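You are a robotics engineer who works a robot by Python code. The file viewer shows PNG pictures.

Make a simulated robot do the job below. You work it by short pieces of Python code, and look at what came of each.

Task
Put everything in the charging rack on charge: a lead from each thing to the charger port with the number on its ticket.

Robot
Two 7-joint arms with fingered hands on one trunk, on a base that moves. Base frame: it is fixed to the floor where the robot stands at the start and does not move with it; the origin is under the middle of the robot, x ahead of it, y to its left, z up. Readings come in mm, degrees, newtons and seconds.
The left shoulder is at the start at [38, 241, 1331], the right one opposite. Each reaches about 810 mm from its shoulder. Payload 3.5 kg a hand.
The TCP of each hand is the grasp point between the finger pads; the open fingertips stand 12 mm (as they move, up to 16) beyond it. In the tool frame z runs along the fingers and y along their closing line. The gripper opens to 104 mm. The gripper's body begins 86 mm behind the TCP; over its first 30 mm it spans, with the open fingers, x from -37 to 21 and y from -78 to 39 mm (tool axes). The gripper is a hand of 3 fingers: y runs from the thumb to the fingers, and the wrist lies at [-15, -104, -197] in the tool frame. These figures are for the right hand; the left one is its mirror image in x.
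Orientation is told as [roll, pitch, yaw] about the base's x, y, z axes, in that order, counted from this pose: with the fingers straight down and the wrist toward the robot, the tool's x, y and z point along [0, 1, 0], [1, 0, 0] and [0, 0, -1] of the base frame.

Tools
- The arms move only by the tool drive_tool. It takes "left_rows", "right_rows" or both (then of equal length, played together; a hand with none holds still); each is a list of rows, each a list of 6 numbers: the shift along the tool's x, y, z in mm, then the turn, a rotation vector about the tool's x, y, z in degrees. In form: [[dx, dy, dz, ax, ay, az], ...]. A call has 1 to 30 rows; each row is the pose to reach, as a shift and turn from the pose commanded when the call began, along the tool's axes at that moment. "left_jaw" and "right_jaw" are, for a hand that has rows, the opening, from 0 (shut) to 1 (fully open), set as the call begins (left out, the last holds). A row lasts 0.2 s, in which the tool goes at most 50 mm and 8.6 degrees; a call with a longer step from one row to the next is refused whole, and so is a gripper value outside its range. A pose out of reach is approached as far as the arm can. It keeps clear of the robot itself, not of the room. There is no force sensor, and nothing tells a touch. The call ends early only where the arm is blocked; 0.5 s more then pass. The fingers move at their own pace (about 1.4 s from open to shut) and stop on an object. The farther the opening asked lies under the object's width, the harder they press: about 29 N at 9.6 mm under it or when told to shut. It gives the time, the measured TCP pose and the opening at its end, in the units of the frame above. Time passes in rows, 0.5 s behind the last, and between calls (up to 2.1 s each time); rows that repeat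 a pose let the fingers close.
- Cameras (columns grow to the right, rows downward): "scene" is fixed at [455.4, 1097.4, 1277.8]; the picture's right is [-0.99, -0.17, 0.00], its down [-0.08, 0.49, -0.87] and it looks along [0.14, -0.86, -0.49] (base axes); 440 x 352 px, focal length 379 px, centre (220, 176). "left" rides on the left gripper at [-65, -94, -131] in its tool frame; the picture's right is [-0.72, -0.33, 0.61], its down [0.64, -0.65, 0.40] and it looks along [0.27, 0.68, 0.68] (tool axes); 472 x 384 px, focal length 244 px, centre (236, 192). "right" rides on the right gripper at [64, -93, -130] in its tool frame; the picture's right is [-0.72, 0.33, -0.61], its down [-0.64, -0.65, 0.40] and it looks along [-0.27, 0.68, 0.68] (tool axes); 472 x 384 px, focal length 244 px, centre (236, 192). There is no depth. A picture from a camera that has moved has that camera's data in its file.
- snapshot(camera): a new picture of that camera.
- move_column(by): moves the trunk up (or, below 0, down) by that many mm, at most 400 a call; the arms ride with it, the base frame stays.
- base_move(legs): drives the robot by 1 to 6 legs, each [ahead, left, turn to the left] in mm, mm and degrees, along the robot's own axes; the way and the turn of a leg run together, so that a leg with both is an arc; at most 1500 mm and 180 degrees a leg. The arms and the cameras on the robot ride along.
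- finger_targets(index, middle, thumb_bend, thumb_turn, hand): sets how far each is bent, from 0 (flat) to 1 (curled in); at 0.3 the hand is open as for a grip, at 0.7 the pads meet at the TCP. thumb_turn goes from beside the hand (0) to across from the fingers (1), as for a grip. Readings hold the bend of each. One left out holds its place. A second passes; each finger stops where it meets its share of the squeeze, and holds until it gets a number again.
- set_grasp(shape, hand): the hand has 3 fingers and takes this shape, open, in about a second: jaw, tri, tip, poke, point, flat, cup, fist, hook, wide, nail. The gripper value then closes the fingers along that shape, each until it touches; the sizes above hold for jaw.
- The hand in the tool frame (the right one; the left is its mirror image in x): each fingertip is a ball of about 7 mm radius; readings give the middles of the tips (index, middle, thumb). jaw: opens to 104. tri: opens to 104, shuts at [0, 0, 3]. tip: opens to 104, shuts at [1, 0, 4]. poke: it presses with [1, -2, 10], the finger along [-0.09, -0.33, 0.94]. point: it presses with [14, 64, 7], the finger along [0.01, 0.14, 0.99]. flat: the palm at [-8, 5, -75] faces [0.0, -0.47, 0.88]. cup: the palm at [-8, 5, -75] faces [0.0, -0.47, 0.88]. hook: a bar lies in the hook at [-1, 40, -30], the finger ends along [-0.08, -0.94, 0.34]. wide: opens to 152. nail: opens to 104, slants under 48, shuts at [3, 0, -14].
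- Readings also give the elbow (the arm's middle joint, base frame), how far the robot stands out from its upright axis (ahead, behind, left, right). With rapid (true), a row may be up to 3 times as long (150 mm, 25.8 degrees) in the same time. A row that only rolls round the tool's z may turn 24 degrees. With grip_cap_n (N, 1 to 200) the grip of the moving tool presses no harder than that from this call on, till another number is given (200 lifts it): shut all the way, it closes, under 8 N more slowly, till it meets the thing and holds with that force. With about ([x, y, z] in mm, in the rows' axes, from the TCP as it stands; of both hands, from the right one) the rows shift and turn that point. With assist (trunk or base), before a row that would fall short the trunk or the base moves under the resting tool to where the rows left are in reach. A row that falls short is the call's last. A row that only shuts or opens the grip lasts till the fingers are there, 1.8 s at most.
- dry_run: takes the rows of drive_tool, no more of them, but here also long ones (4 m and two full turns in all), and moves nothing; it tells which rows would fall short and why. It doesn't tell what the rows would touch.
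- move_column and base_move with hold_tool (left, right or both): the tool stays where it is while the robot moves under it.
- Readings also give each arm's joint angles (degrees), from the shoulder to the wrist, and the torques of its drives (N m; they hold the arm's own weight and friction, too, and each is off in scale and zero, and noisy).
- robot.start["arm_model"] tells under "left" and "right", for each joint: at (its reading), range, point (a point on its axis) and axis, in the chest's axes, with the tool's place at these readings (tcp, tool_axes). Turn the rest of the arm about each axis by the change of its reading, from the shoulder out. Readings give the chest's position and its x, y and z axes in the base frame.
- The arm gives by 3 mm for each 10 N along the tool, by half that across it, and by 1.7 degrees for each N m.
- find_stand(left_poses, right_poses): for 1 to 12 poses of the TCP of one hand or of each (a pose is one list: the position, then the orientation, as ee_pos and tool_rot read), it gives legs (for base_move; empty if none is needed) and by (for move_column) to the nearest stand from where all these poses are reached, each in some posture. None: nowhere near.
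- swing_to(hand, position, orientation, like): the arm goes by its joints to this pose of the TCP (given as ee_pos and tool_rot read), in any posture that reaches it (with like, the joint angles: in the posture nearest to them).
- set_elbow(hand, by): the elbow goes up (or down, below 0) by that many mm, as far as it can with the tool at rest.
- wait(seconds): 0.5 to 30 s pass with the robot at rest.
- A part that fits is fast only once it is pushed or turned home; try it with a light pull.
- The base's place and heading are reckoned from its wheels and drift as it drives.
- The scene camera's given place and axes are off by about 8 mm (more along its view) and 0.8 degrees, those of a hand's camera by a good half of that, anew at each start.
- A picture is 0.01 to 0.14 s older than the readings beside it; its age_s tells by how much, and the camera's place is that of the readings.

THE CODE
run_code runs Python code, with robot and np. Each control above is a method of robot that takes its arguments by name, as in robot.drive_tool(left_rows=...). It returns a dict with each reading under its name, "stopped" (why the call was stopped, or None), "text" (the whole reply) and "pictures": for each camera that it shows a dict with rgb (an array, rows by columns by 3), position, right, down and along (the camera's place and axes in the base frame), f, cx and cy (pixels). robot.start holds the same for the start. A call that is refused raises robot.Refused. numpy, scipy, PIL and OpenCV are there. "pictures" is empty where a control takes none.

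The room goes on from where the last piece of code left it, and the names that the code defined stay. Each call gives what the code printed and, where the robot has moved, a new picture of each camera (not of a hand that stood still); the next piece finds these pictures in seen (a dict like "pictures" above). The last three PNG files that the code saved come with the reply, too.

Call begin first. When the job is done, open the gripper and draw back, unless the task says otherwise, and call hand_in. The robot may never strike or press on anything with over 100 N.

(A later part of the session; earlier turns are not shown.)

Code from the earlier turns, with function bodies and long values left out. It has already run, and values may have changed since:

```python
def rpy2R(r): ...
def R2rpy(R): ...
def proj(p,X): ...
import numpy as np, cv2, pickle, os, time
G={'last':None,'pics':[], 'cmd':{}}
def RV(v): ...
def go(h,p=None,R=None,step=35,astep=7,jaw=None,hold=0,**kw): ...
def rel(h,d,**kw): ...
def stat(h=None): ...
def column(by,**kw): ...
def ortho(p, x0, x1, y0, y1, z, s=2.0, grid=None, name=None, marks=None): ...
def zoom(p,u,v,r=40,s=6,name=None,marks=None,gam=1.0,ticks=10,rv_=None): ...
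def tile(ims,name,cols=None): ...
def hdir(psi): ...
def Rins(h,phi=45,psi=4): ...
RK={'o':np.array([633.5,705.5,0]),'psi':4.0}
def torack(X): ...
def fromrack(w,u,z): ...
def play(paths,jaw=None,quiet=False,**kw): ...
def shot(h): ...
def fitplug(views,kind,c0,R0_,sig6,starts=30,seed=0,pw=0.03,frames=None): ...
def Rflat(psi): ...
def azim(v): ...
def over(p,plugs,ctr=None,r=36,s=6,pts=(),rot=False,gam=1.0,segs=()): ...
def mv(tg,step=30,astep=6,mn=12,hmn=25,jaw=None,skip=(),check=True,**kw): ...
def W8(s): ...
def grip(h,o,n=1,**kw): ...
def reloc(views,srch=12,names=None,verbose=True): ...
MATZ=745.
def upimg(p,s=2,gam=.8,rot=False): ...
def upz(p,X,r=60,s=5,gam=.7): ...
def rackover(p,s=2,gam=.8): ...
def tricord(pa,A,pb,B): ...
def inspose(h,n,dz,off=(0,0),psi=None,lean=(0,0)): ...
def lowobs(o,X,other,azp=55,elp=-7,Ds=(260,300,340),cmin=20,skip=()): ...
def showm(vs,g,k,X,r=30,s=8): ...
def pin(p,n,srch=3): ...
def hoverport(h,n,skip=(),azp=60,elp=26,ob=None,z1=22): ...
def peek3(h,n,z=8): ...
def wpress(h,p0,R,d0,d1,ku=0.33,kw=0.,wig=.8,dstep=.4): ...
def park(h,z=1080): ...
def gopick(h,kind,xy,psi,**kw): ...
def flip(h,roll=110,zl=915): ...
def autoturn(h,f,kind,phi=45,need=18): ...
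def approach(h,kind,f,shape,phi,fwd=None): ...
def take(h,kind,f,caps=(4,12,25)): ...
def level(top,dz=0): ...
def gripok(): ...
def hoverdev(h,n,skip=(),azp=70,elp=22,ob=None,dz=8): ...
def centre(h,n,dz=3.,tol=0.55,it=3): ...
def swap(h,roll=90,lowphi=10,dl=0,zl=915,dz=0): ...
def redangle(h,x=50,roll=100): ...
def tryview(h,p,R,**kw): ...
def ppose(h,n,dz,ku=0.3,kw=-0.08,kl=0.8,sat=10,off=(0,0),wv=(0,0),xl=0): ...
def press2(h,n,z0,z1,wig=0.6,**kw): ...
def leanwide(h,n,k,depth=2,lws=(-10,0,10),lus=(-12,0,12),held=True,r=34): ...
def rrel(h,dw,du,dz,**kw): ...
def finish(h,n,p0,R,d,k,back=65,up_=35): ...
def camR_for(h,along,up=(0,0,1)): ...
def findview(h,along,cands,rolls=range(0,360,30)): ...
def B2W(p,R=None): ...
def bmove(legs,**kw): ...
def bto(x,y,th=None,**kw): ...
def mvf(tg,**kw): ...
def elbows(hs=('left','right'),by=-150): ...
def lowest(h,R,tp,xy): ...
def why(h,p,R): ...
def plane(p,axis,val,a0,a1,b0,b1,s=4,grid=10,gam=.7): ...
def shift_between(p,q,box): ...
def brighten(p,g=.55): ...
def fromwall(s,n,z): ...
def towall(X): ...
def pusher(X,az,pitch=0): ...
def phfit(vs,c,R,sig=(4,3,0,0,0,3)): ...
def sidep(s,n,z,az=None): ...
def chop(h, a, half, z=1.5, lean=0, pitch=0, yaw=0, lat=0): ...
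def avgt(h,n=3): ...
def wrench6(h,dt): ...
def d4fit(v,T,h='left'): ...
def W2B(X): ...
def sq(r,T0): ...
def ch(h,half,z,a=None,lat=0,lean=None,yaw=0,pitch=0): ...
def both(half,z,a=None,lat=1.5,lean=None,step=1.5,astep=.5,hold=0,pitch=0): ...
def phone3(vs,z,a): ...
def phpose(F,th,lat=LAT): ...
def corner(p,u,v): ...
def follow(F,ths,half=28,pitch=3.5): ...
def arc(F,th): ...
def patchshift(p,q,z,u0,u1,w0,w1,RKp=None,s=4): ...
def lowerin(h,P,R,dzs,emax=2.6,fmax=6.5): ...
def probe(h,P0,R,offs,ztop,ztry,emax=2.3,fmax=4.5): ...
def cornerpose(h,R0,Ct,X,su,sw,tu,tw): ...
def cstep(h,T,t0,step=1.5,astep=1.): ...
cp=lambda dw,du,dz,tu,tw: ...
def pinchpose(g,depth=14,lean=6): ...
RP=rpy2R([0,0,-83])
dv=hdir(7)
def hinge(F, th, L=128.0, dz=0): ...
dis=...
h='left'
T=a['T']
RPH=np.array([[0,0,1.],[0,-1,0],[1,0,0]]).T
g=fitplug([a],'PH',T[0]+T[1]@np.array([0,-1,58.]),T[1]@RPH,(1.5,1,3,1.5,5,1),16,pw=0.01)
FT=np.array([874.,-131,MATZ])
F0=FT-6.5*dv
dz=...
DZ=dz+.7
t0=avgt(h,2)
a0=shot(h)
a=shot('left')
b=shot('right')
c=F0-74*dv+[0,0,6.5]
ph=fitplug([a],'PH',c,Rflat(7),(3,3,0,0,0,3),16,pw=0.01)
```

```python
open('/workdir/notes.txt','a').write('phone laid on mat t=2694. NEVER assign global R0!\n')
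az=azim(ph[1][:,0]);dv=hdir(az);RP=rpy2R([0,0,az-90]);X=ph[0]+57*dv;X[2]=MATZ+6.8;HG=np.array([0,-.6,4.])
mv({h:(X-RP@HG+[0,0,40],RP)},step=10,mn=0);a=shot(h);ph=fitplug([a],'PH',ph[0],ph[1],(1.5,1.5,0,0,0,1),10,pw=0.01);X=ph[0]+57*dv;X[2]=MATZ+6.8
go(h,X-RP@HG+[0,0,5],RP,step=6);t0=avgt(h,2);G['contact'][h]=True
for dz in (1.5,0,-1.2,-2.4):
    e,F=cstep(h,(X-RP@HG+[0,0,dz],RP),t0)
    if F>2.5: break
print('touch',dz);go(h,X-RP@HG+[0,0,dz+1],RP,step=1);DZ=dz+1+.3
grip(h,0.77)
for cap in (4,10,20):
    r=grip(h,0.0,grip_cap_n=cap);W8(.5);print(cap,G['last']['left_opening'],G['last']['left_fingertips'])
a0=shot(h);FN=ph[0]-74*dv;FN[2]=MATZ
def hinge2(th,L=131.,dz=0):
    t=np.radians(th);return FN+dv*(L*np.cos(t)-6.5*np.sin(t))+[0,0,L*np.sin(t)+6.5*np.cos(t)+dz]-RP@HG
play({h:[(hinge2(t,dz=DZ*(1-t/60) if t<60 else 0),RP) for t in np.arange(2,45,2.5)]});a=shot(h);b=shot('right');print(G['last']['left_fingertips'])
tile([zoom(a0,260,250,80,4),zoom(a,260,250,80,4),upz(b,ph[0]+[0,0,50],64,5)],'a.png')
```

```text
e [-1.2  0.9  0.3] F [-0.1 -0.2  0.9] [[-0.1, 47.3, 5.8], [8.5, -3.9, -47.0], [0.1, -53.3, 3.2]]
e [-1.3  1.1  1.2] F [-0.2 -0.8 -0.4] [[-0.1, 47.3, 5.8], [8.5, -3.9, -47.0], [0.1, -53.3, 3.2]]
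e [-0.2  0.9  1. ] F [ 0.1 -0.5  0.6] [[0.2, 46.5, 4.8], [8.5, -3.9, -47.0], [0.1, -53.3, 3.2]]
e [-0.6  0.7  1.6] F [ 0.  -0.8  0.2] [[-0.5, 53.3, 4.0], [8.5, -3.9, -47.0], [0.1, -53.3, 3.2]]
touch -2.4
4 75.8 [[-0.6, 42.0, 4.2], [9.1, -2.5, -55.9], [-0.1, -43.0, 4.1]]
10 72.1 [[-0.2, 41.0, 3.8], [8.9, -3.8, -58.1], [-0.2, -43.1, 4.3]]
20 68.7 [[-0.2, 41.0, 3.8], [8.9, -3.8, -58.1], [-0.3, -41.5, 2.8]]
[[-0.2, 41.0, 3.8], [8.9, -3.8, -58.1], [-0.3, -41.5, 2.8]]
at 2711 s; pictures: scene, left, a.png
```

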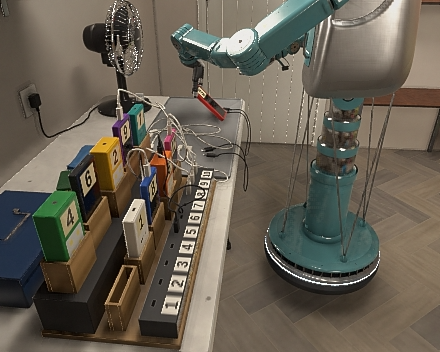

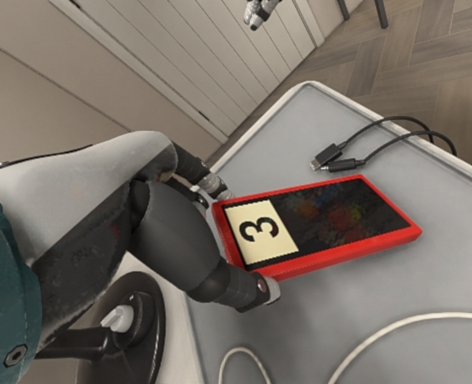

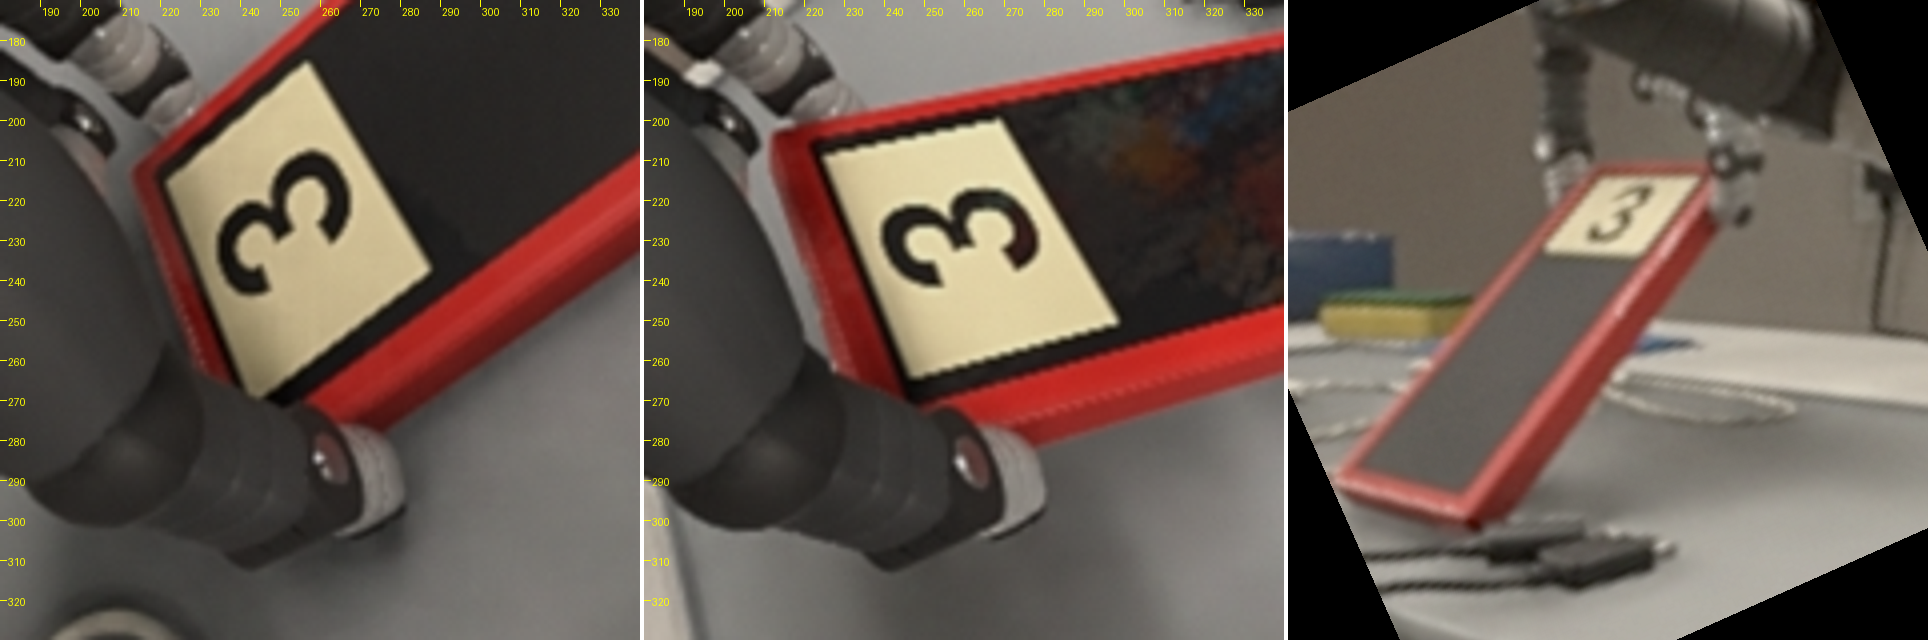

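```python
play({h:[(hinge2(t,dz=-2.0),RP) for t in np.arange(46,90.1,2)]});a0=shot(h)
rel(h,[0,0,12],step=3);G['contact'][h]=False;W8(2);a=shot(h);b=shot('right');T=a['T']
def phhand(a,T):
    g=fitplug([a],'PH',T[0]+T[1]@np.array([0,-1,61.]),T[1]@RPH,(2,1,3,1.5,7,1),20,pw=0.01);Rt=T[1].T@g[1];c=T[1].T@(g[0]-T[0])
    print('foot in tool',(c+74*Rt[:,0]).round(1),'axis',Rt[:,0].round(3),'wide',Rt[:,1].round(3),'pinch in phone',(Rt.T@(HG-c)).round(1),g[2],G['last']['left_fingertips']);return g,c,Rt
g,cph,Rph=phhand(a,T)
tile([over(a,[('PH',g[0],g[1])],r=80,s=4),over(b,[('PH',g[0],g[1])],r=64,s=5,rot=True)],'a.png')
```

```text
foot in tool [  2.3  -0.5 131.3] axis [ 0.01 -0.01  1.  ] wide [ 0.02 -1.   -0.01] pinch in phone [-53.3   1.   -1.5] 1.88 [[-0.2, 41.0, 3.8], [8.9, -3.8, -58.1], [-0.3, -41.5, 2.8]]
at 2719 s; pictures: scene, left, a.png
```

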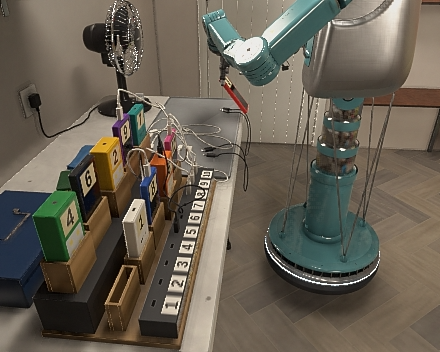

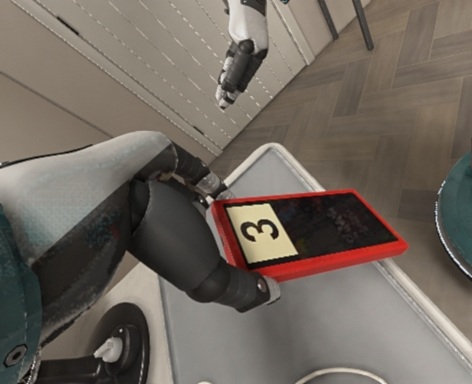

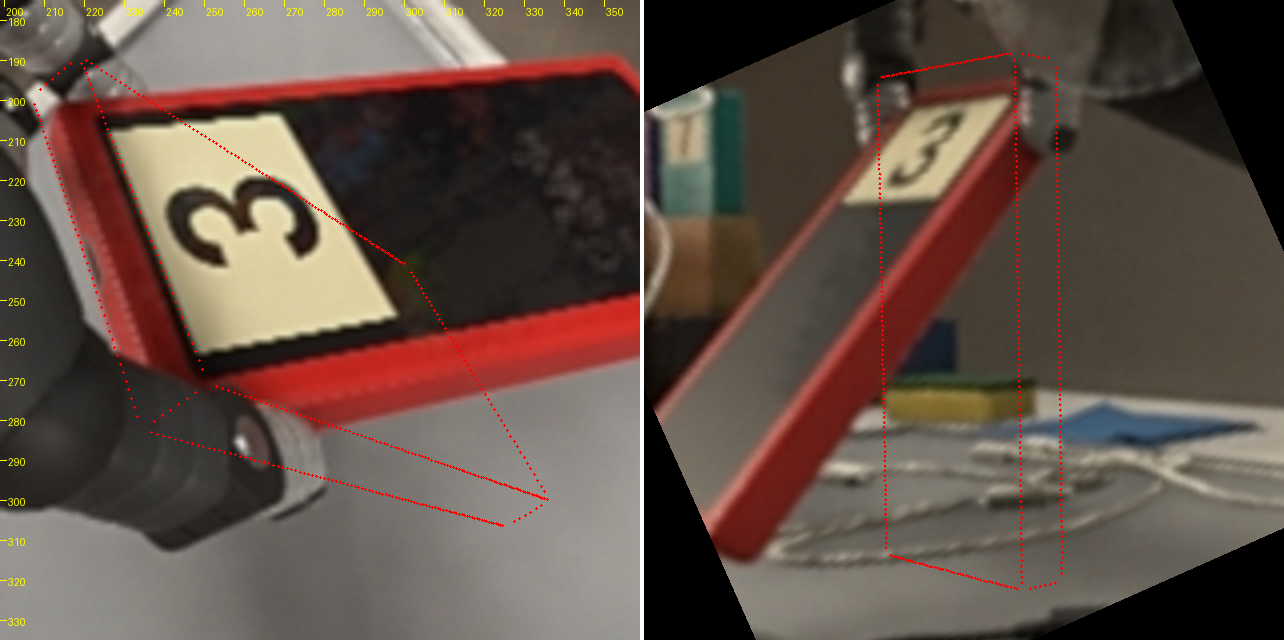

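```python
def phhand(a,T,ang):
    Rt=RV([0,-ang,0])@RPH;c=HG+56*Rt[:,0]
    g=fitplug([a],'PH',T[0]+T[1]@c,T[1]@Rt,(2,1,2,1.5,5,1),24,pw=0.01);Rt=T[1].T@g[1];c=T[1].T@(g[0]-T[0])
    print('foot in tool',(c+74*Rt[:,0]).round(1),'axis',Rt[:,0].round(3),'ang %.1f'%np.degrees(np.arctan2(-Rt[0,0],Rt[2,0])),'wide',Rt[:,1].round(3),'pinch in phone',(Rt.T@(HG-c)).round(1),g[2],G['last']['left_fingertips']);return g,c,Rt
g,cph,Rph=phhand(a,T,40)
Rv=Rins('left',50,7);mv({h:(G['cmd'][h][0]+[80,8,10],Rv)},step=8,astep=3);W8(2)
a=shot(h);b=shot('right');g,cph,Rph=phhand(a,a['T'],40);print(g[1].round(3))
tile([over(a,[('PH',g[0],g[1])],r=110,s=3),over(b,[('PH',g[0],g[1])],r=64,s=5,rot=True)],'a.png')
```

```text
foot in tool [-77.8  -1.1 105.2] axis [-0.61 -0.01  0.79] ang 37.8 wide [-0.02 -1.   -0.03] pinch in phone [-53.7   0.7  -0.5] 2.92 [[-0.2, 41.0, 3.8], [8.9, -3.8, -58.1], [-0.3, -41.5, 2.8]]
foot in tool [-96.3   0.1  95.4] axis [-0.74 -0.01  0.67] ang 47.7 wide [-0.   -1.   -0.01] pinch in phone [-58.7   2.   -2.6] 3.0 [[-0.2, 41.0, 3.8], [8.9, -3.8, -58.1], [-1.2, -43.0, 3.5]]
[[-0.13 -0.13  0.98]
 [-0.01  0.99  0.13]
 [-0.99  0.01 -0.13]]
at 2724 s; pictures: scene, left, a.png
```

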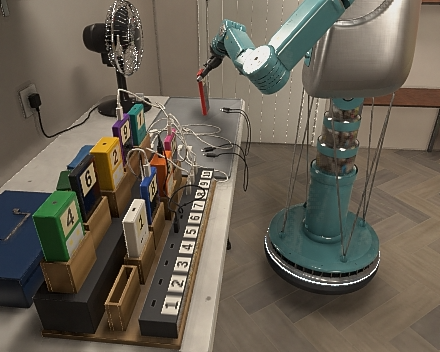

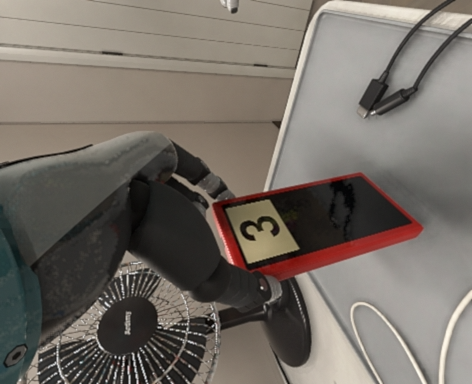

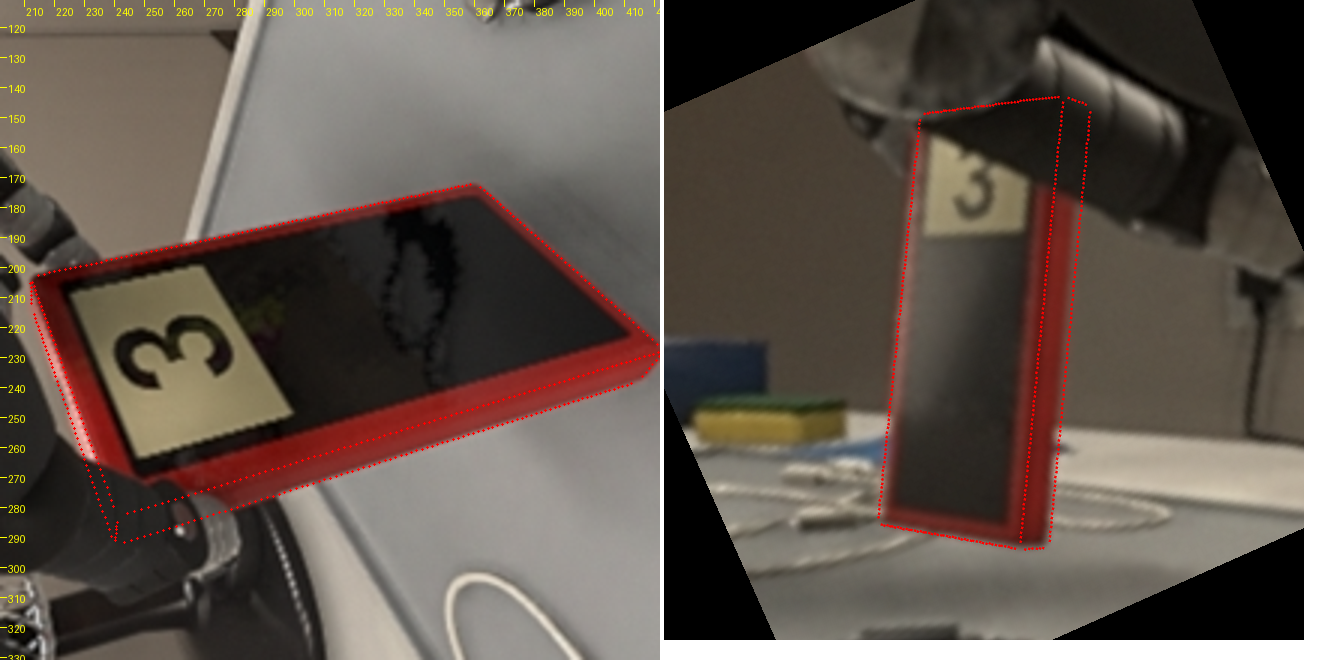

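```python
Rv=Rins('left',40,7);go(h,G['cmd'][h][0]+[0,0,-8],Rv,step=3,astep=2);W8(2);a1=shot(h);g,cph,Rph=phhand(a1,a1['T'],49)
W8(30);a2=shot(h);W8(30);a3=shot(h);g,cph,Rph=phhand(a3,a3['T'],49);print(g[1][:,0].round(3),shift_between(a1,a2,(222,195,300,268)),shift_between(a2,a3,(222,195,300,268)))
mv({'right':(np.array([715,-330,800.]),Rins('right',20,0))},step=10);b=shot('right')
tile([zoom(a1,250,240,64,5),zoom(a3,250,240,64,5),upz(b,G['cmd'][h][0],40,8)],'a.png')
```

```text
foot in tool [-99.8  -0.5  90.7] axis [-0.76 -0.01  0.65] ang 49.8 wide [-0.   -1.   -0.02] pinch in phone [-58.2   1.6  -1.8] 3.15 [[-0.2, 41.0, 3.8], [8.9, -3.8, -58.1], [0.0, -42.0, 2.3]]
foot in tool [-100.    -1.3   93.2] axis [-0.76 -0.02  0.65] ang 49.2 wide [ 0.01 -1.   -0.01] pinch in phone [-60.    1.8  -2.3] 3.18 [[-1.5, 40.6, 3.8], [8.9, -3.8, -58.1], [0.0, -42.0, 2.3]]
[ 0.01  0.02 -1.  ] (0.999, array([ 0.21, -0.08])) (0.996, array([-0.42,  0.5 ]))
at 2790 s; pictures: scene, right, left, a.png
```

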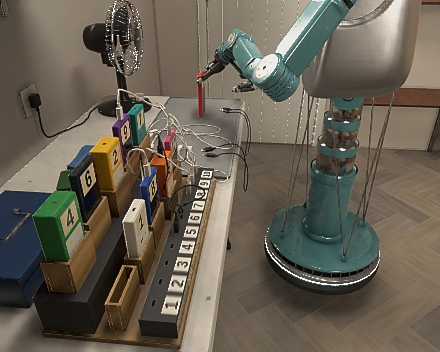

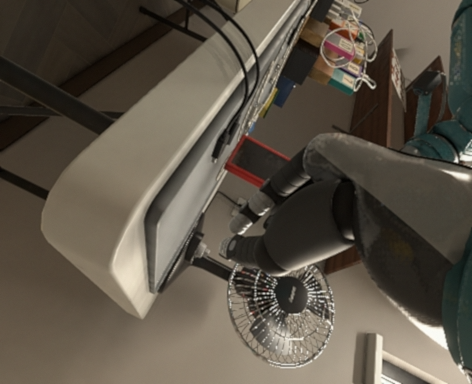

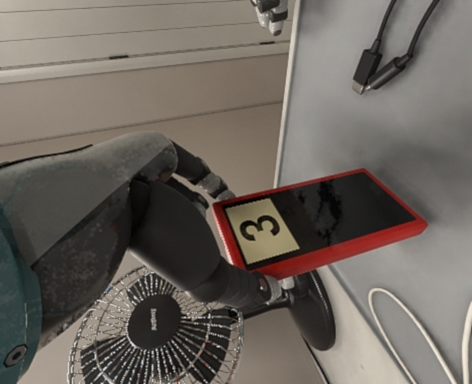

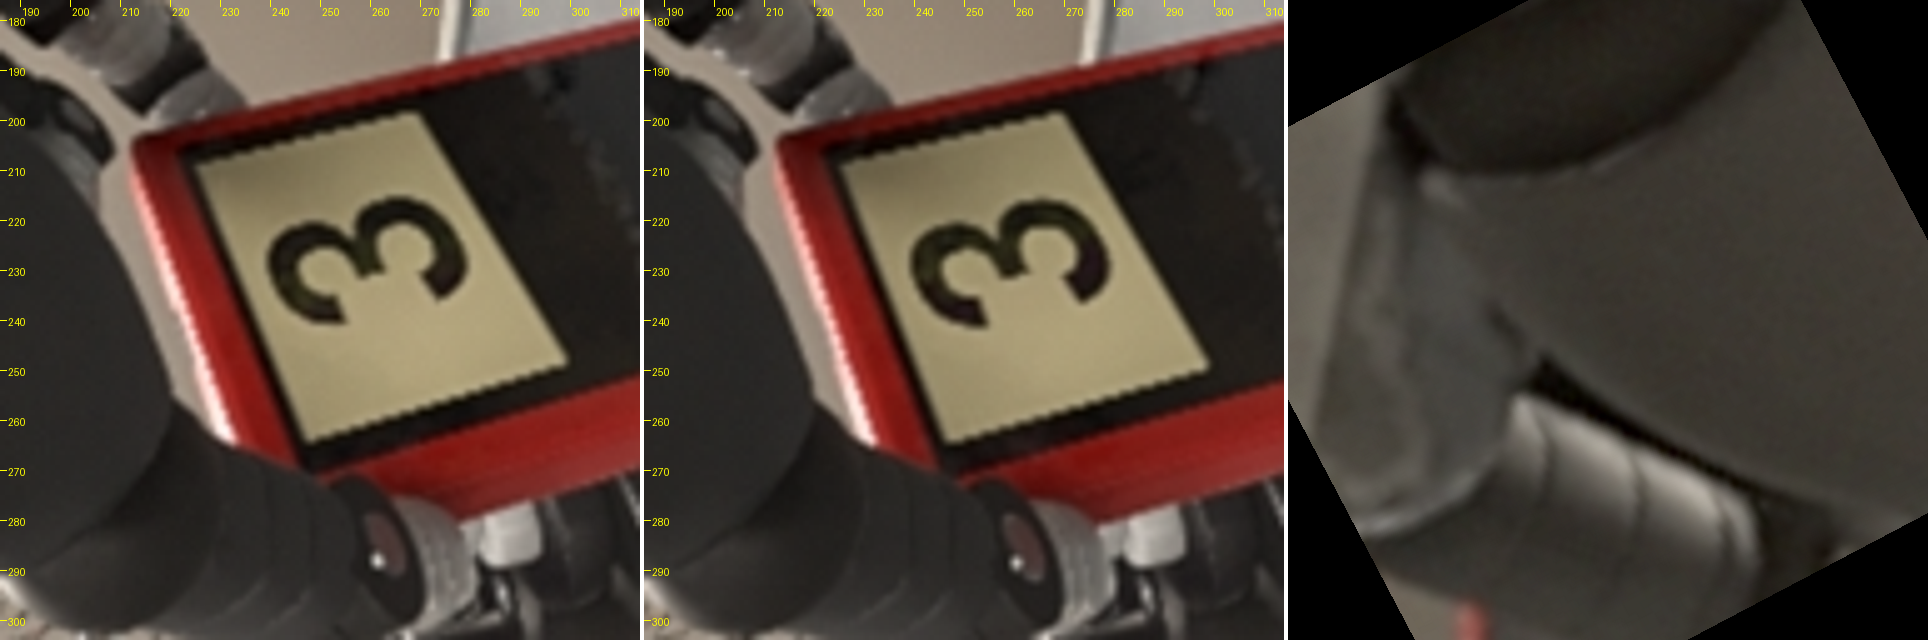

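```python
mv({'right':(np.array([720,-400,1060.]),Rins('right',45,0)),'left':(np.array([800,-110,1080.]),Rv)},step=10)
column(45);bto(70,-150);bto(70,690,0)
mv({'right':(B2W([470,-160,1060]),Rins('right',45,4))},step=12)
vs=[shot('left'),shot('right')];reloc(vs,25);print(RK)
g,cph,Rph=phhand(vs[0],vs[0]['T'],49)
bto(110,690,hold_tool='both')
def phins(dw,du,dz,tu=0,tw=0,ref=(0,0)):
    # phone bottom reference point (ref: along +u, along +w from its centre) at holder opening centre + offsets; top leans left by tu, toward robot by tw
    w=hdir(RK['psi']);u=-hdir(RK['psi']+90);z=np.array([0,0,1.]);Rw=np.array([-z,-u,w]).T
    Rw=RV(np.cross(z,u)*-tu)@RV(np.cross(z,w)*-tw)@Rw;R=Rw@Rph.T;X=fromrack(53.8+ref[1]+dw,14.3+ref[0]+du,812+dz)
    return X-R@(cph+Rph@np.array([74,-ref[0],ref[1]])),R
print(Rph.round(2),R2rpy(phins(0,0,0)[1]))
ob=(fromrack(-70,150,930),Rins('right',25,RK['psi']+0))
mvf({'left':[(phins(0,0,130)[0],phins(0,0,0)[1]),phins(0,0,25)]},step=10,astep=3)
vs=[shot('left'),shot('right')];reloc(vs,10);print(RK);stat();upimg(vs[0],2,rot=True).save('a.png')
```

```text
reloc n 12 shift [-11.31   5.29   1.17   0.07] err med/max 0.17 0.72
reloc n 12 shift [-0.   -0.01  0.03  0.  ] err med/max 0.15 0.66
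{'o': array([599.35, 750.61,   0.08]), 'psi': np.float64(9.17475679349111)}
foot in tool [-101.6    0.    89. ] axis [-0.77 -0.    0.64] ang 50.0 wide [-0.03 -1.   -0.04] pinch in phone [-58.4   0.9   0.2] 2.94 [[-1.5, 40.6, 3.8], [8.9, -3.8, -58.1], [-1.0, -42.3, 3.3]]
[[-0.77 -0.03  0.64]
 [-0.   -1.   -0.05]
 [ 0.64 -0.04  0.77]] [ 50.02  -0.12 -83.62]
reloc n 13 shift [-0.08 -0.4   0.09 -0.12] err med/max 0.16 0.68
reloc n 13 shift [ 0.  0.  0. -0.] err med/max 0.16 0.68
{'o': array([599.06, 750.17,  -0.05]), 'psi': np.float64(9.267371650766114)}
left [651.7 744.9 972.4] [ 50.   -0.3 -83.9] open 67.1 err [-0.03 -0.04  0.08] [-0.05  0.   -0.07] q [ 45.  30. -59. 106.  24. -46. -33.]
right [ 541.   530.3 1061.4] [-45.1   0.1  94.2] open 6.9 err [0.2 0.1 0.1] [0. 0. 0.] q [ 31.  59. -33. 136.  60. -53. -49.]
base [109.3, 689.6, 0.4] chest [137.7, 690.6, 1277.4] [0.9969, 0.0062, -0.0778] out [561.0, 240.0, 441.0, 565.0] t 2812.3
at 2812 s; pictures: scene, right, left, a.png
```

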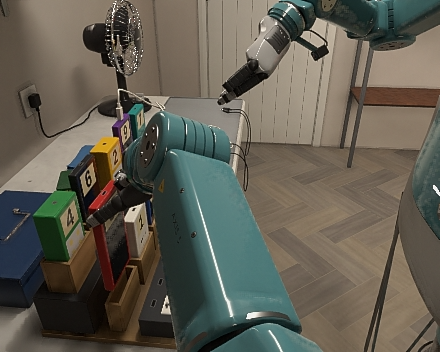

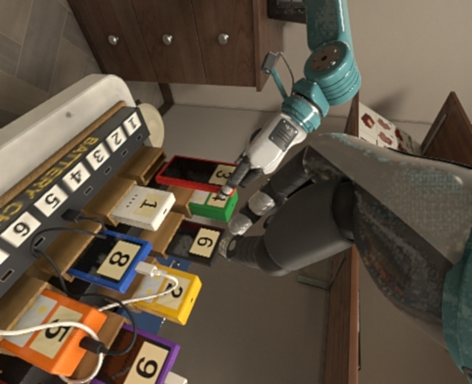

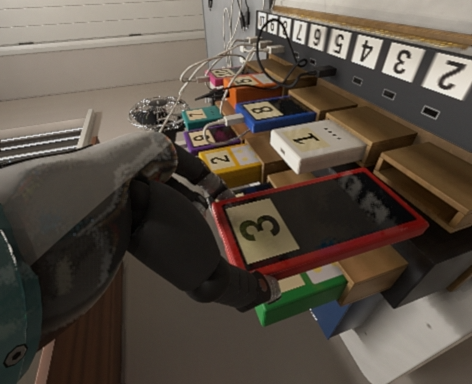

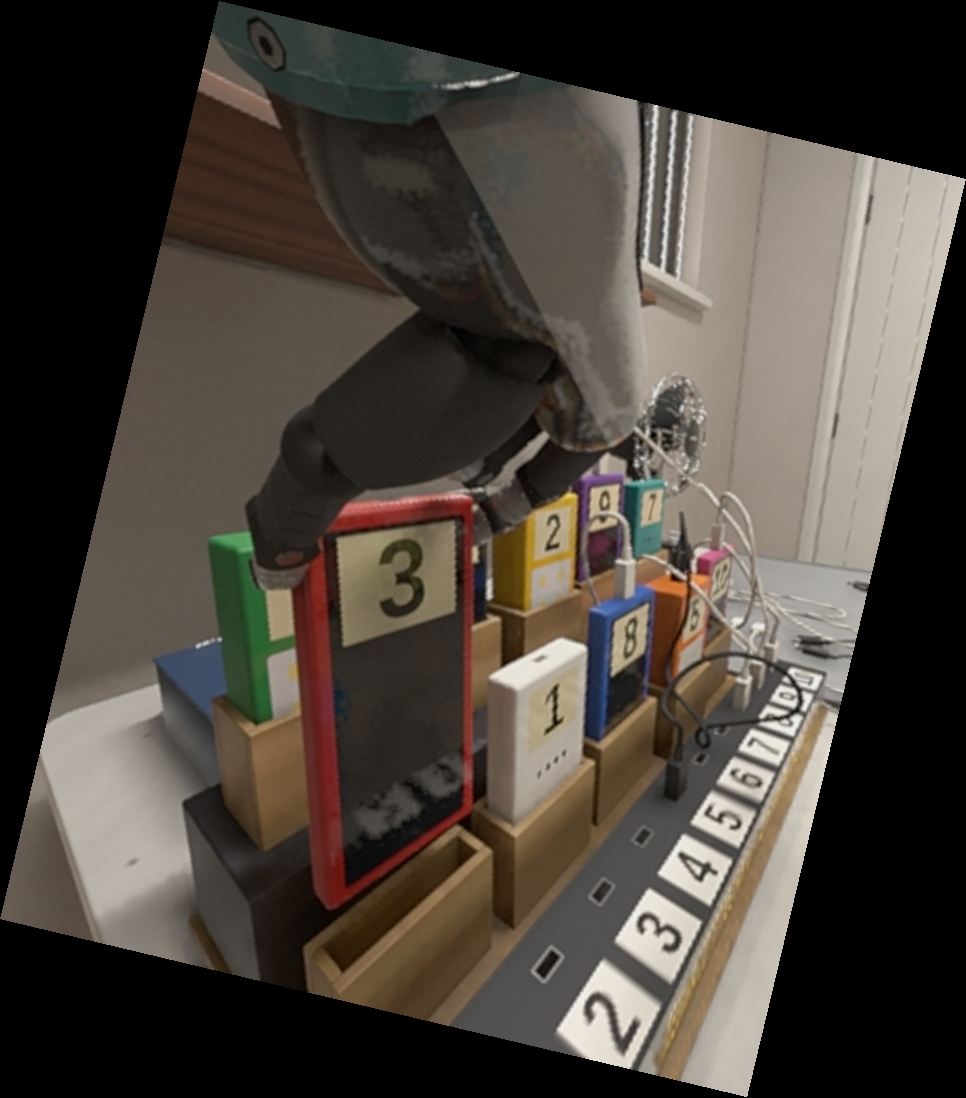

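```python
a=shot(h);g,cph,Rph=phhand(a,a['T'],50)
pi_=lambda dw,du,dz,tu,tw=0:phins(dw,du,dz,tu,tw,ref=(-36,0))
go(h,*pi_(0,6,10,6),step=3,astep=1);go(h,*pi_(0,6,3,6),step=2);W8(2)
a=shot(h);b=shot('right');g,cph2,Rph2=phhand(a,a['T'],50);print('corner',torack(g[0]+g[1]@np.array([74,36,0.])).round(1))
tile([plane(a,'z',812,-35,25,35,80,12,5,.6),zoom(a,*proj(a,fromrack(54,-10,812)),30,10,gam=.6)],'a.png')
```

```text
foot in tool [-101.7   -1.1   91.7] axis [-0.77 -0.02  0.64] ang 50.0 wide [ 0.01 -1.   -0.01] pinch in phone [-60.3   2.   -1.8] 2.83 [[-1.5, 40.6, 3.8], [8.9, -3.8, -58.1], [0.4, -41.9, 3.1]]
foot in tool [-101.8   -1.7   87.7] axis [-0.77 -0.01  0.64] ang 50.0 wide [-0.02 -1.   -0.04] pinch in phone [-57.8   0.5   1.4] 2.9 [[-1.5, 40.6, 3.8], [8.9, -3.8, -58.1], [-0.8, -41.8, 2.7]]
corner [ 49.2 -16.6 816.8]
at 2817 s; pictures: scene, left, a.png
```

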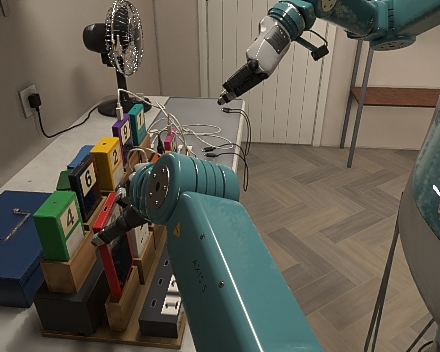

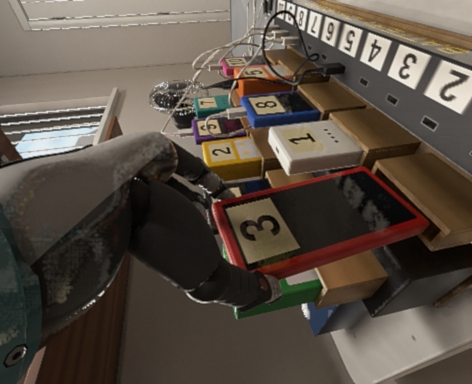

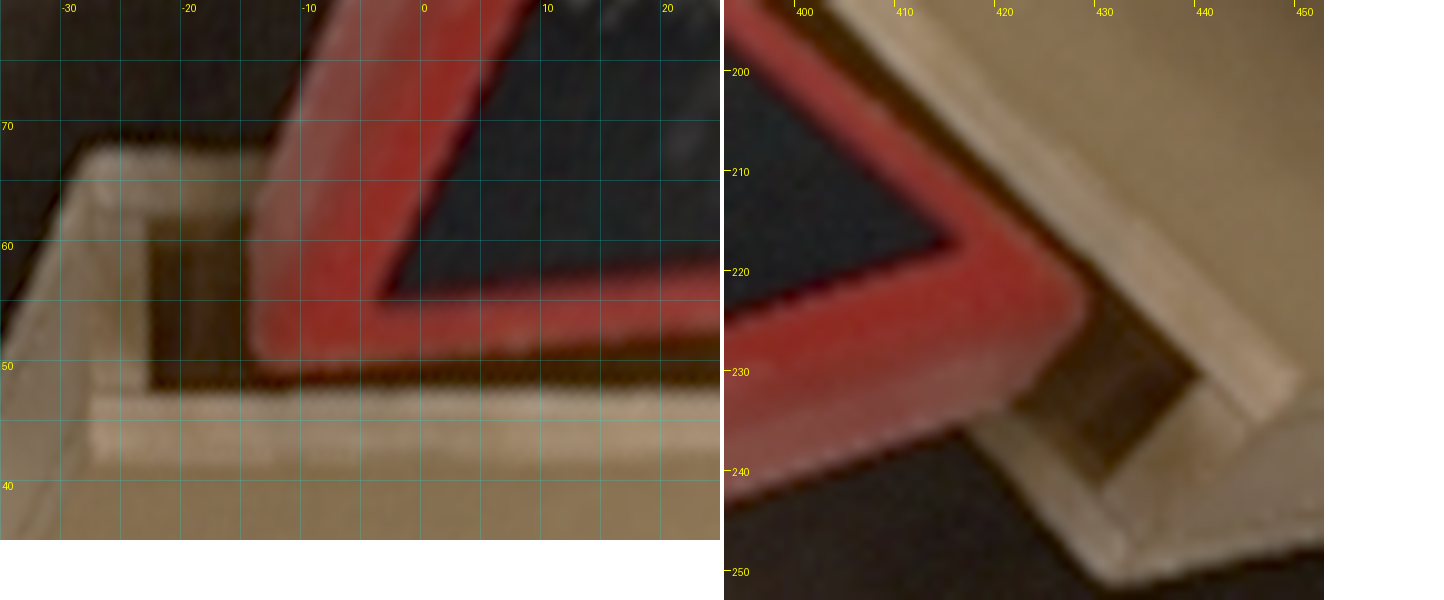

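```python
G['contact'][h]=True;go(h,*pi_(2.2,6,3,6),step=1);t0=avgt(h,2);ims=[]
for dz in (0.5,-1.5,-4):
    e,F=cstep(h,pi_(2.2,6,dz,6),t0,step=1);ims.append(plane(shot(h),'z',812,-35,15,35,80,10,5,.6))
    if F>3.5 or e>2.8: print('stop',dz);break
tile(ims,'a.png')
```

```text
e [-0.6 -0.7 -1.6] F [-0.8 -1.   0.4] [[-1.5, 40.6, 3.8], [8.9, -3.8, -58.1], [-0.8, -41.8, 2.7]]
e [-0.1 -0.2 -0.2] F [-1.5 -1.3  2. ] [[-1.5, 40.6, 3.8], [8.9, -3.8, -58.1], [1.3, -41.9, 2.9]]
e [-0.3 -0.5  1.7] F [-1.4 -0.7  6. ] [[-0.8, 40.1, 4.0], [8.9, -3.8, -58.1], [1.3, -41.9, 2.9]]
stop -4
at 2822 s; pictures: scene, left, a.png
```

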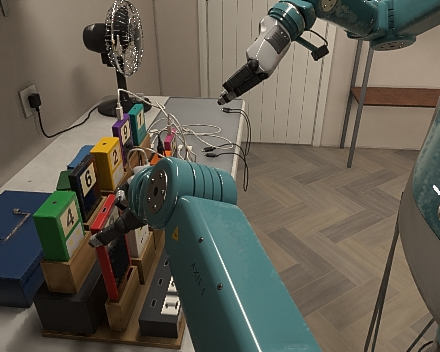

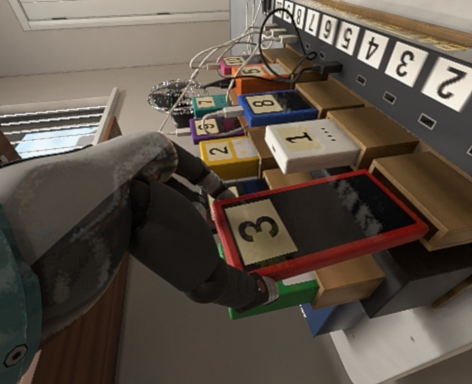

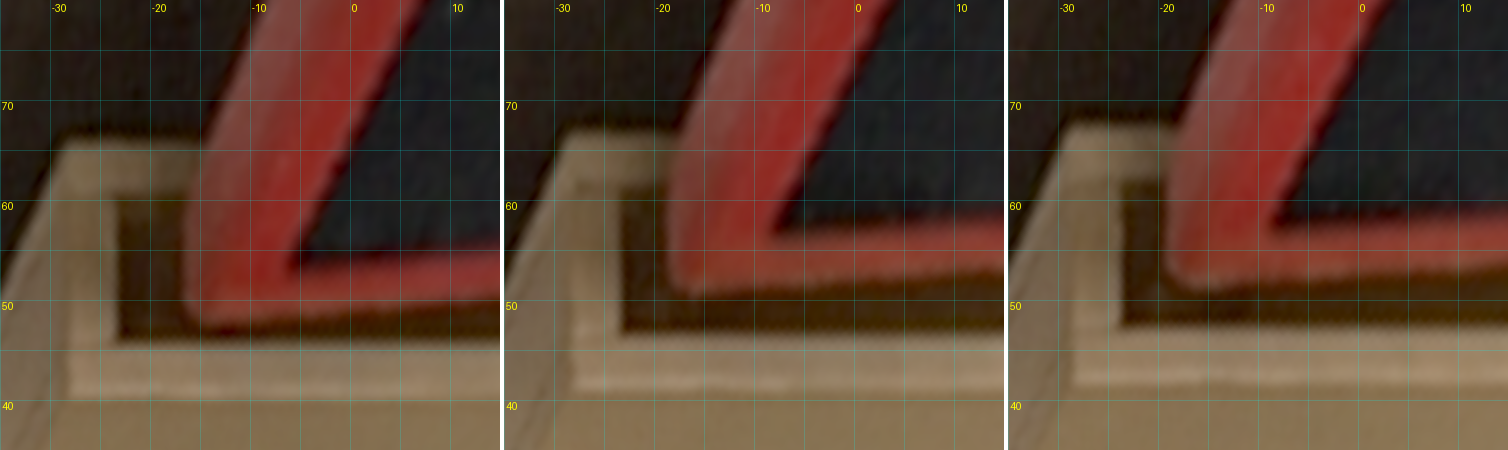

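```python
ims=[]
go(h,*pi_(2.2,6,1,6),step=1.5);go(h,*pi_(-.5,6.5,.8,6),step=1);ims.append(plane(shot(h),'z',812,-35,15,35,80,8,5,.6));t0=avgt(h,1)
for dz in (-1.5,-4.5):
    e,F=cstep(h,pi_(-.5,6.5,dz,6),t0,step=1);ims.append(plane(shot(h),'z',812,-35,15,35,80,8,5,.6))
    if F>3.5 or e>2.8: print('stop',dz);break
tile(ims,'a.png')
```

```text
e [0.2 1.1 1.4] F [1.4 1.  2.1] [[0.5, 40.6, 4.0], [8.9, -3.8, -58.1], [-0.9, -41.9, 4.0]]
e [0.2 1.2 3.6] F [0.7 1.8 6. ] [[0.4, 41.4, 3.7], [8.9, -3.8, -58.1], [1.0, -41.5, 3.2]]
stop -4.5
at 2826 s; pictures: scene, a.png
```

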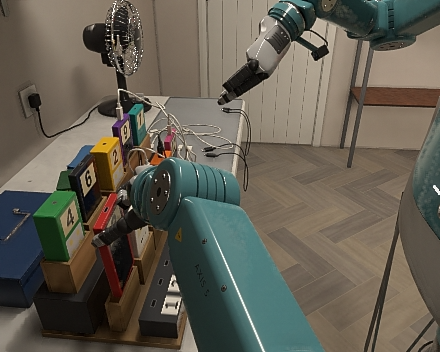

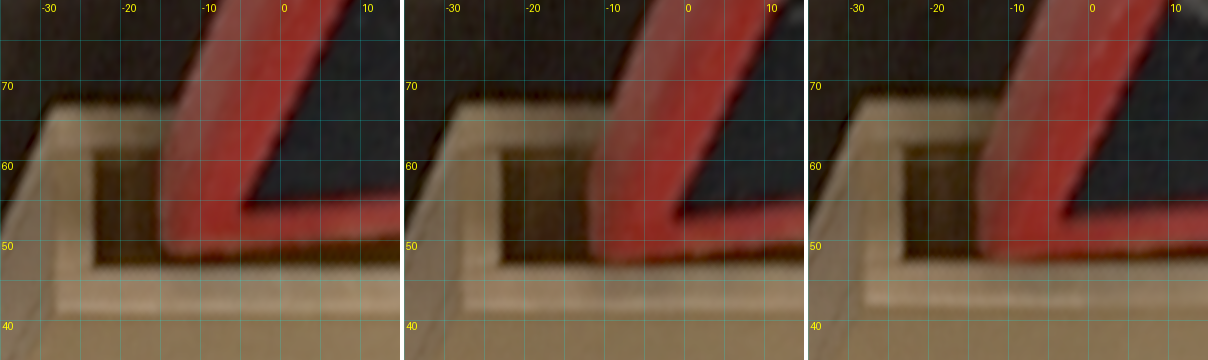

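```python
pi_=lambda dw,du,dz,tu,tw=0:phins(dw,du,dz,tu,tw,ref=(-36,-6.5))
ims=[];go(h,*pi_(0,6,5,6),step=2);go(h,*pi_(7.5,6,3.5,6,10),step=2,astep=1.5);W8(1);ims.append(plane(shot(h),'z',812,-35,15,35,80,8,5,.6));t0=avgt(h,1)
for dz in (0,-1.5):
    e,F=cstep(h,pi_(7.5,6,dz,6,10),t0,step=1);ims.append(plane(shot(h),'z',812,-35,15,35,80,8,5,.6))
    if F>2: print('stop',dz);break
tile(ims,'a.png')
```

```text
e [0.  0.7 0.6] F [-1.1 -1.4  2.2] [[0.4, 41.4, 3.7], [8.9, -3.8, -58.1], [-0.9, -41.9, 2.8]]
stop 0
at 2832 s; pictures: scene, left, a.png
```

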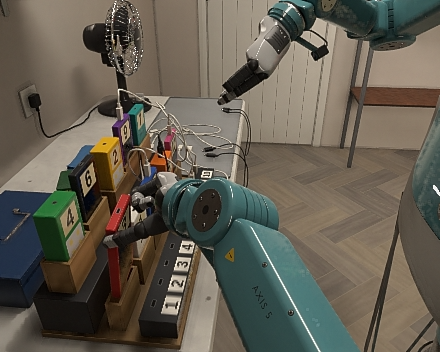

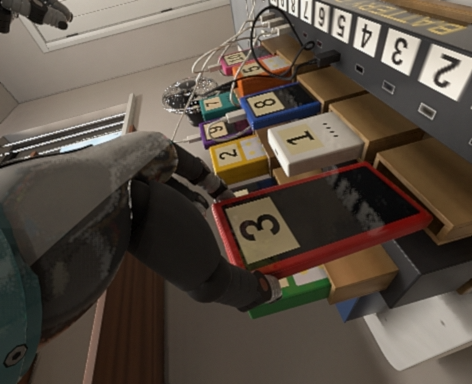

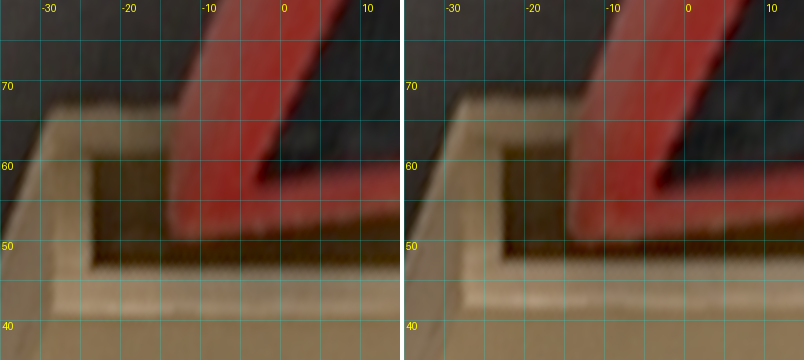

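```python
ims=[]
for s_ in ((7.5,6,-1.4,6,10),(2.5,6,-1.4,6,10),(2,6,-3,6,8),(1.2,6,-5,6,5)):
    e,F=cstep(h,pi_(*s_),t0,step=1,astep=.8);ims.append(plane(shot(h),'z',812,-35,15,35,80,8,5,.6))
    if F>5: print('stop',s_);break
tile(ims,'a.png')
```

```text
e [-1.3  0.3  1.9] F [-0.7 -0.5  5.5] [[0.4, 41.4, 3.7], [8.9, -3.8, -58.1], [0.0, -41.4, 2.2]]
stop (7.5, 6, -1.4, 6, 10)
at 2832 s; pictures: scene, a.png
```

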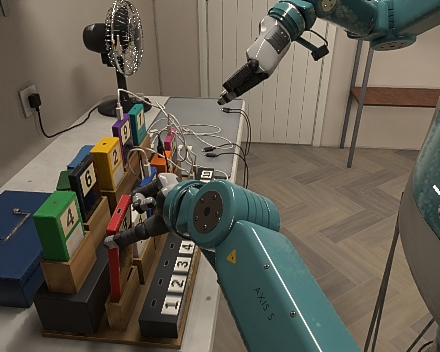

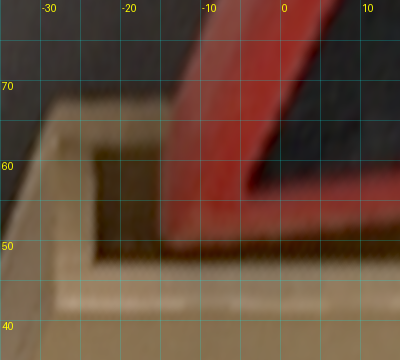

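```python
ims=[]
for s_ in ((7.5,6,1.2,6,10),(2.5,6,1.2,6,10),(2,6,-1,6,9),(1.2,6,-3.5,6,6)):
    e,F=cstep(h,pi_(*s_),t0,step=1,astep=.8);ims.append(plane(shot(h),'z',812,-35,15,35,80,8,5,.6))
    if F>4: print('stop',s_);break
tile(ims,'a.png')
```

```text
e [-1.5 -0.1 -0.6] F [1.7 1.8 0.2] [[0.4, 41.4, 3.7], [8.9, -3.8, -58.1], [-0.3, -42.0, 3.1]]
e [-0.3  0.4 -0.3] F [ 1.2 -0.3 -0.1] [[0.4, 41.4, 3.7], [8.9, -3.8, -58.1], [-0.3, -42.0, 3.1]]
e [-0.8  0.3  0.9] F [1.7 2.6 2.6] [[0.4, 41.4, 3.7], [8.9, -3.8, -58.1], [-0.3, -41.9, 3.3]]
e [-1.   0.1  3. ] F [-2.1  0.4  7.3] [[0.4, 41.4, 3.7], [8.9, -3.8, -58.1], [1.0, -41.2, 2.6]]
stop (1.2, 6, -3.5, 6, 6)
at 2837 s; pictures: scene, left, a.png
```

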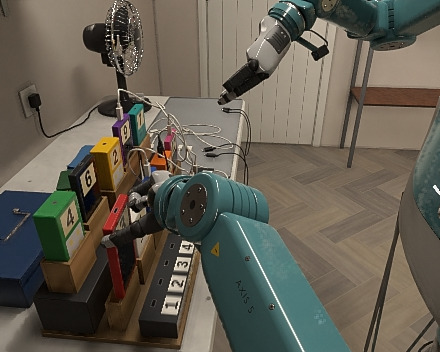

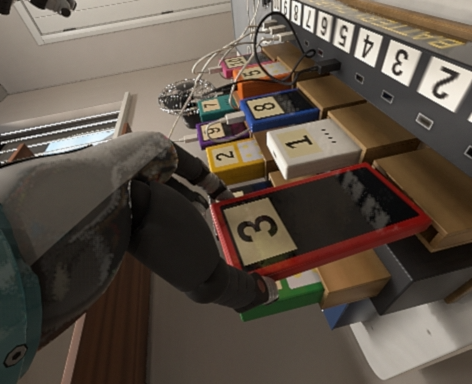

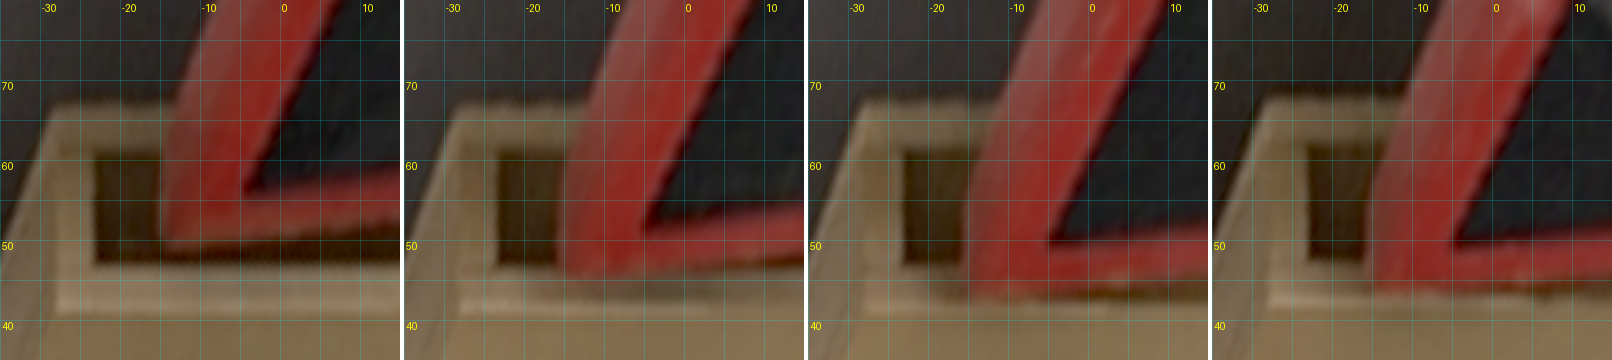

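```python
ims=[];go(h,*pi_(2,6,5,6,6),step=2);mvf({h:pi_(13,6,5,6,19)},step=2,astep=1.5);W8(1.5);ims.append(plane(shot(h),'z',812,-35,15,35,80,8,5,.6));t0=avgt(h,1)
for dz in (2,0.5,-1,-2.5):
    e,F=cstep(h,pi_(13,6,dz,6,19),t0,step=1)
    if F>2.5: print('stop',dz);break
ims.append(plane(shot(h),'z',812,-35,15,35,80,8,5,.6));b=shot('right');ims.append(upz(b,fromrack(54,14,870),45,6));tile(ims,'a.png')
```

```text
e [-1.6 -2.1  1.3] F [1.2 2.  2.4] [[0.4, 41.4, 3.7], [8.9, -3.8, -58.1], [-1.3, -42.6, 2.7]]
e [-2.1  0.6  2.3] F [-0.6  1.7  4.1] [[0.4, 41.4, 3.7], [8.9, -3.8, -58.1], [0.0, -41.8, 3.3]]
stop 0.5
at 2845 s; pictures: scene, left, a.png
```

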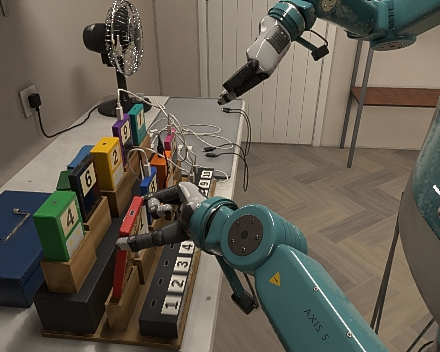

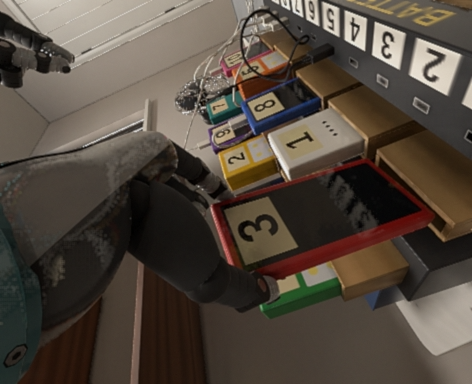

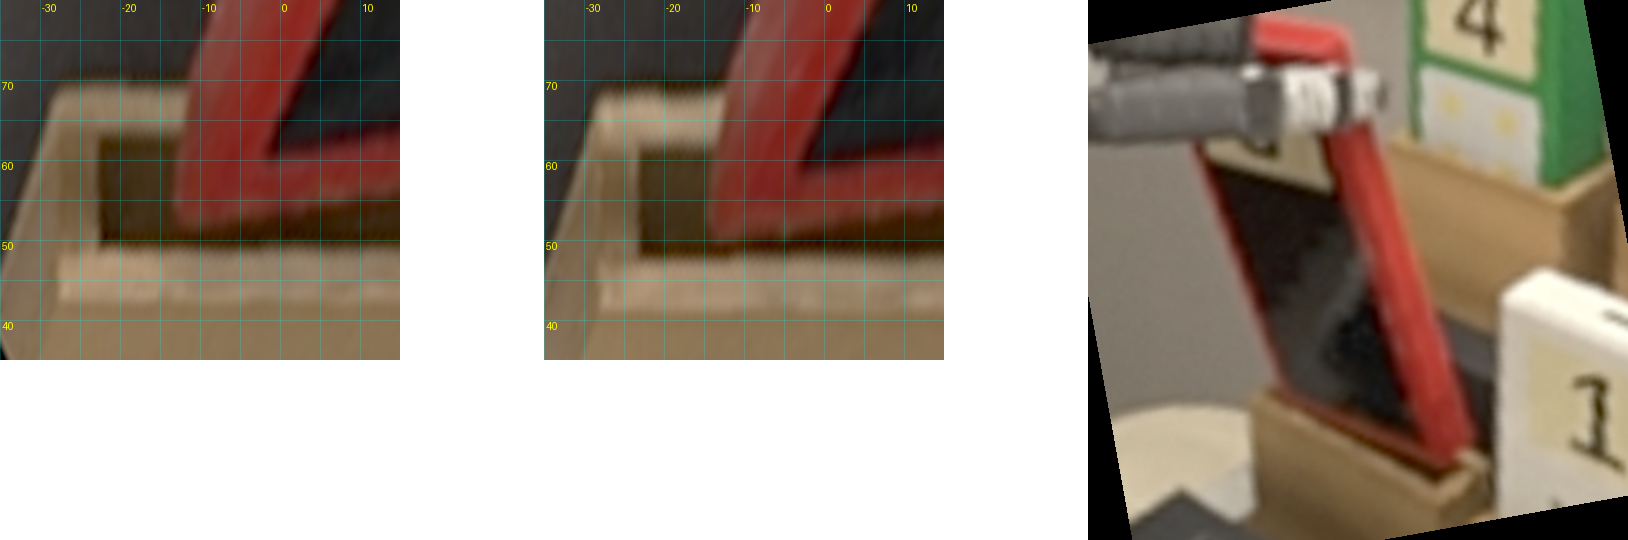

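```python
go(h,*pi_(13,6,3,6,19),step=1.5)
ob=lowobs('right',fromrack(54,14,815),G['cmd']['left'],azp=50,elp=22,Ds=(220,260,300),cmin=22)
mv({'right':[(ob[0]+[-20,0,60],ob[1]),ob]},step=12);W8(.5)
a=shot(h);b=shot('right');tile([upz(b,fromrack(54,14,830),45,9,gam=.6),upz(a,fromrack(54,14,825),50,8,gam=.6)],'a.png')
g=fitplug([a,b],'PH',a['T'][0]+a['T'][1]@cph,a['T'][1]@Rph,(2,1.5,5,2,5,2),30,pw=0.005)
for sy in (1,-1):
    for sz in (1,-1): print(torack(g[0]+g[1]@np.array([74,36*sy,6.5*sz])).round(1))
```

```text
obs [ 42. 144. 973.] el,az,D,clr,hh,phi,dps,uv [24, 55, 300, 33, 41, 15, 0, 140, 70]
[ 58.8 -17.8 815. ]
[ 46.2 -18.5 812.3]
[ 53.4  53.9 820. ]
[ 40.7  53.1 817.2]
at 2851 s; pictures: scene, right, a.png
```

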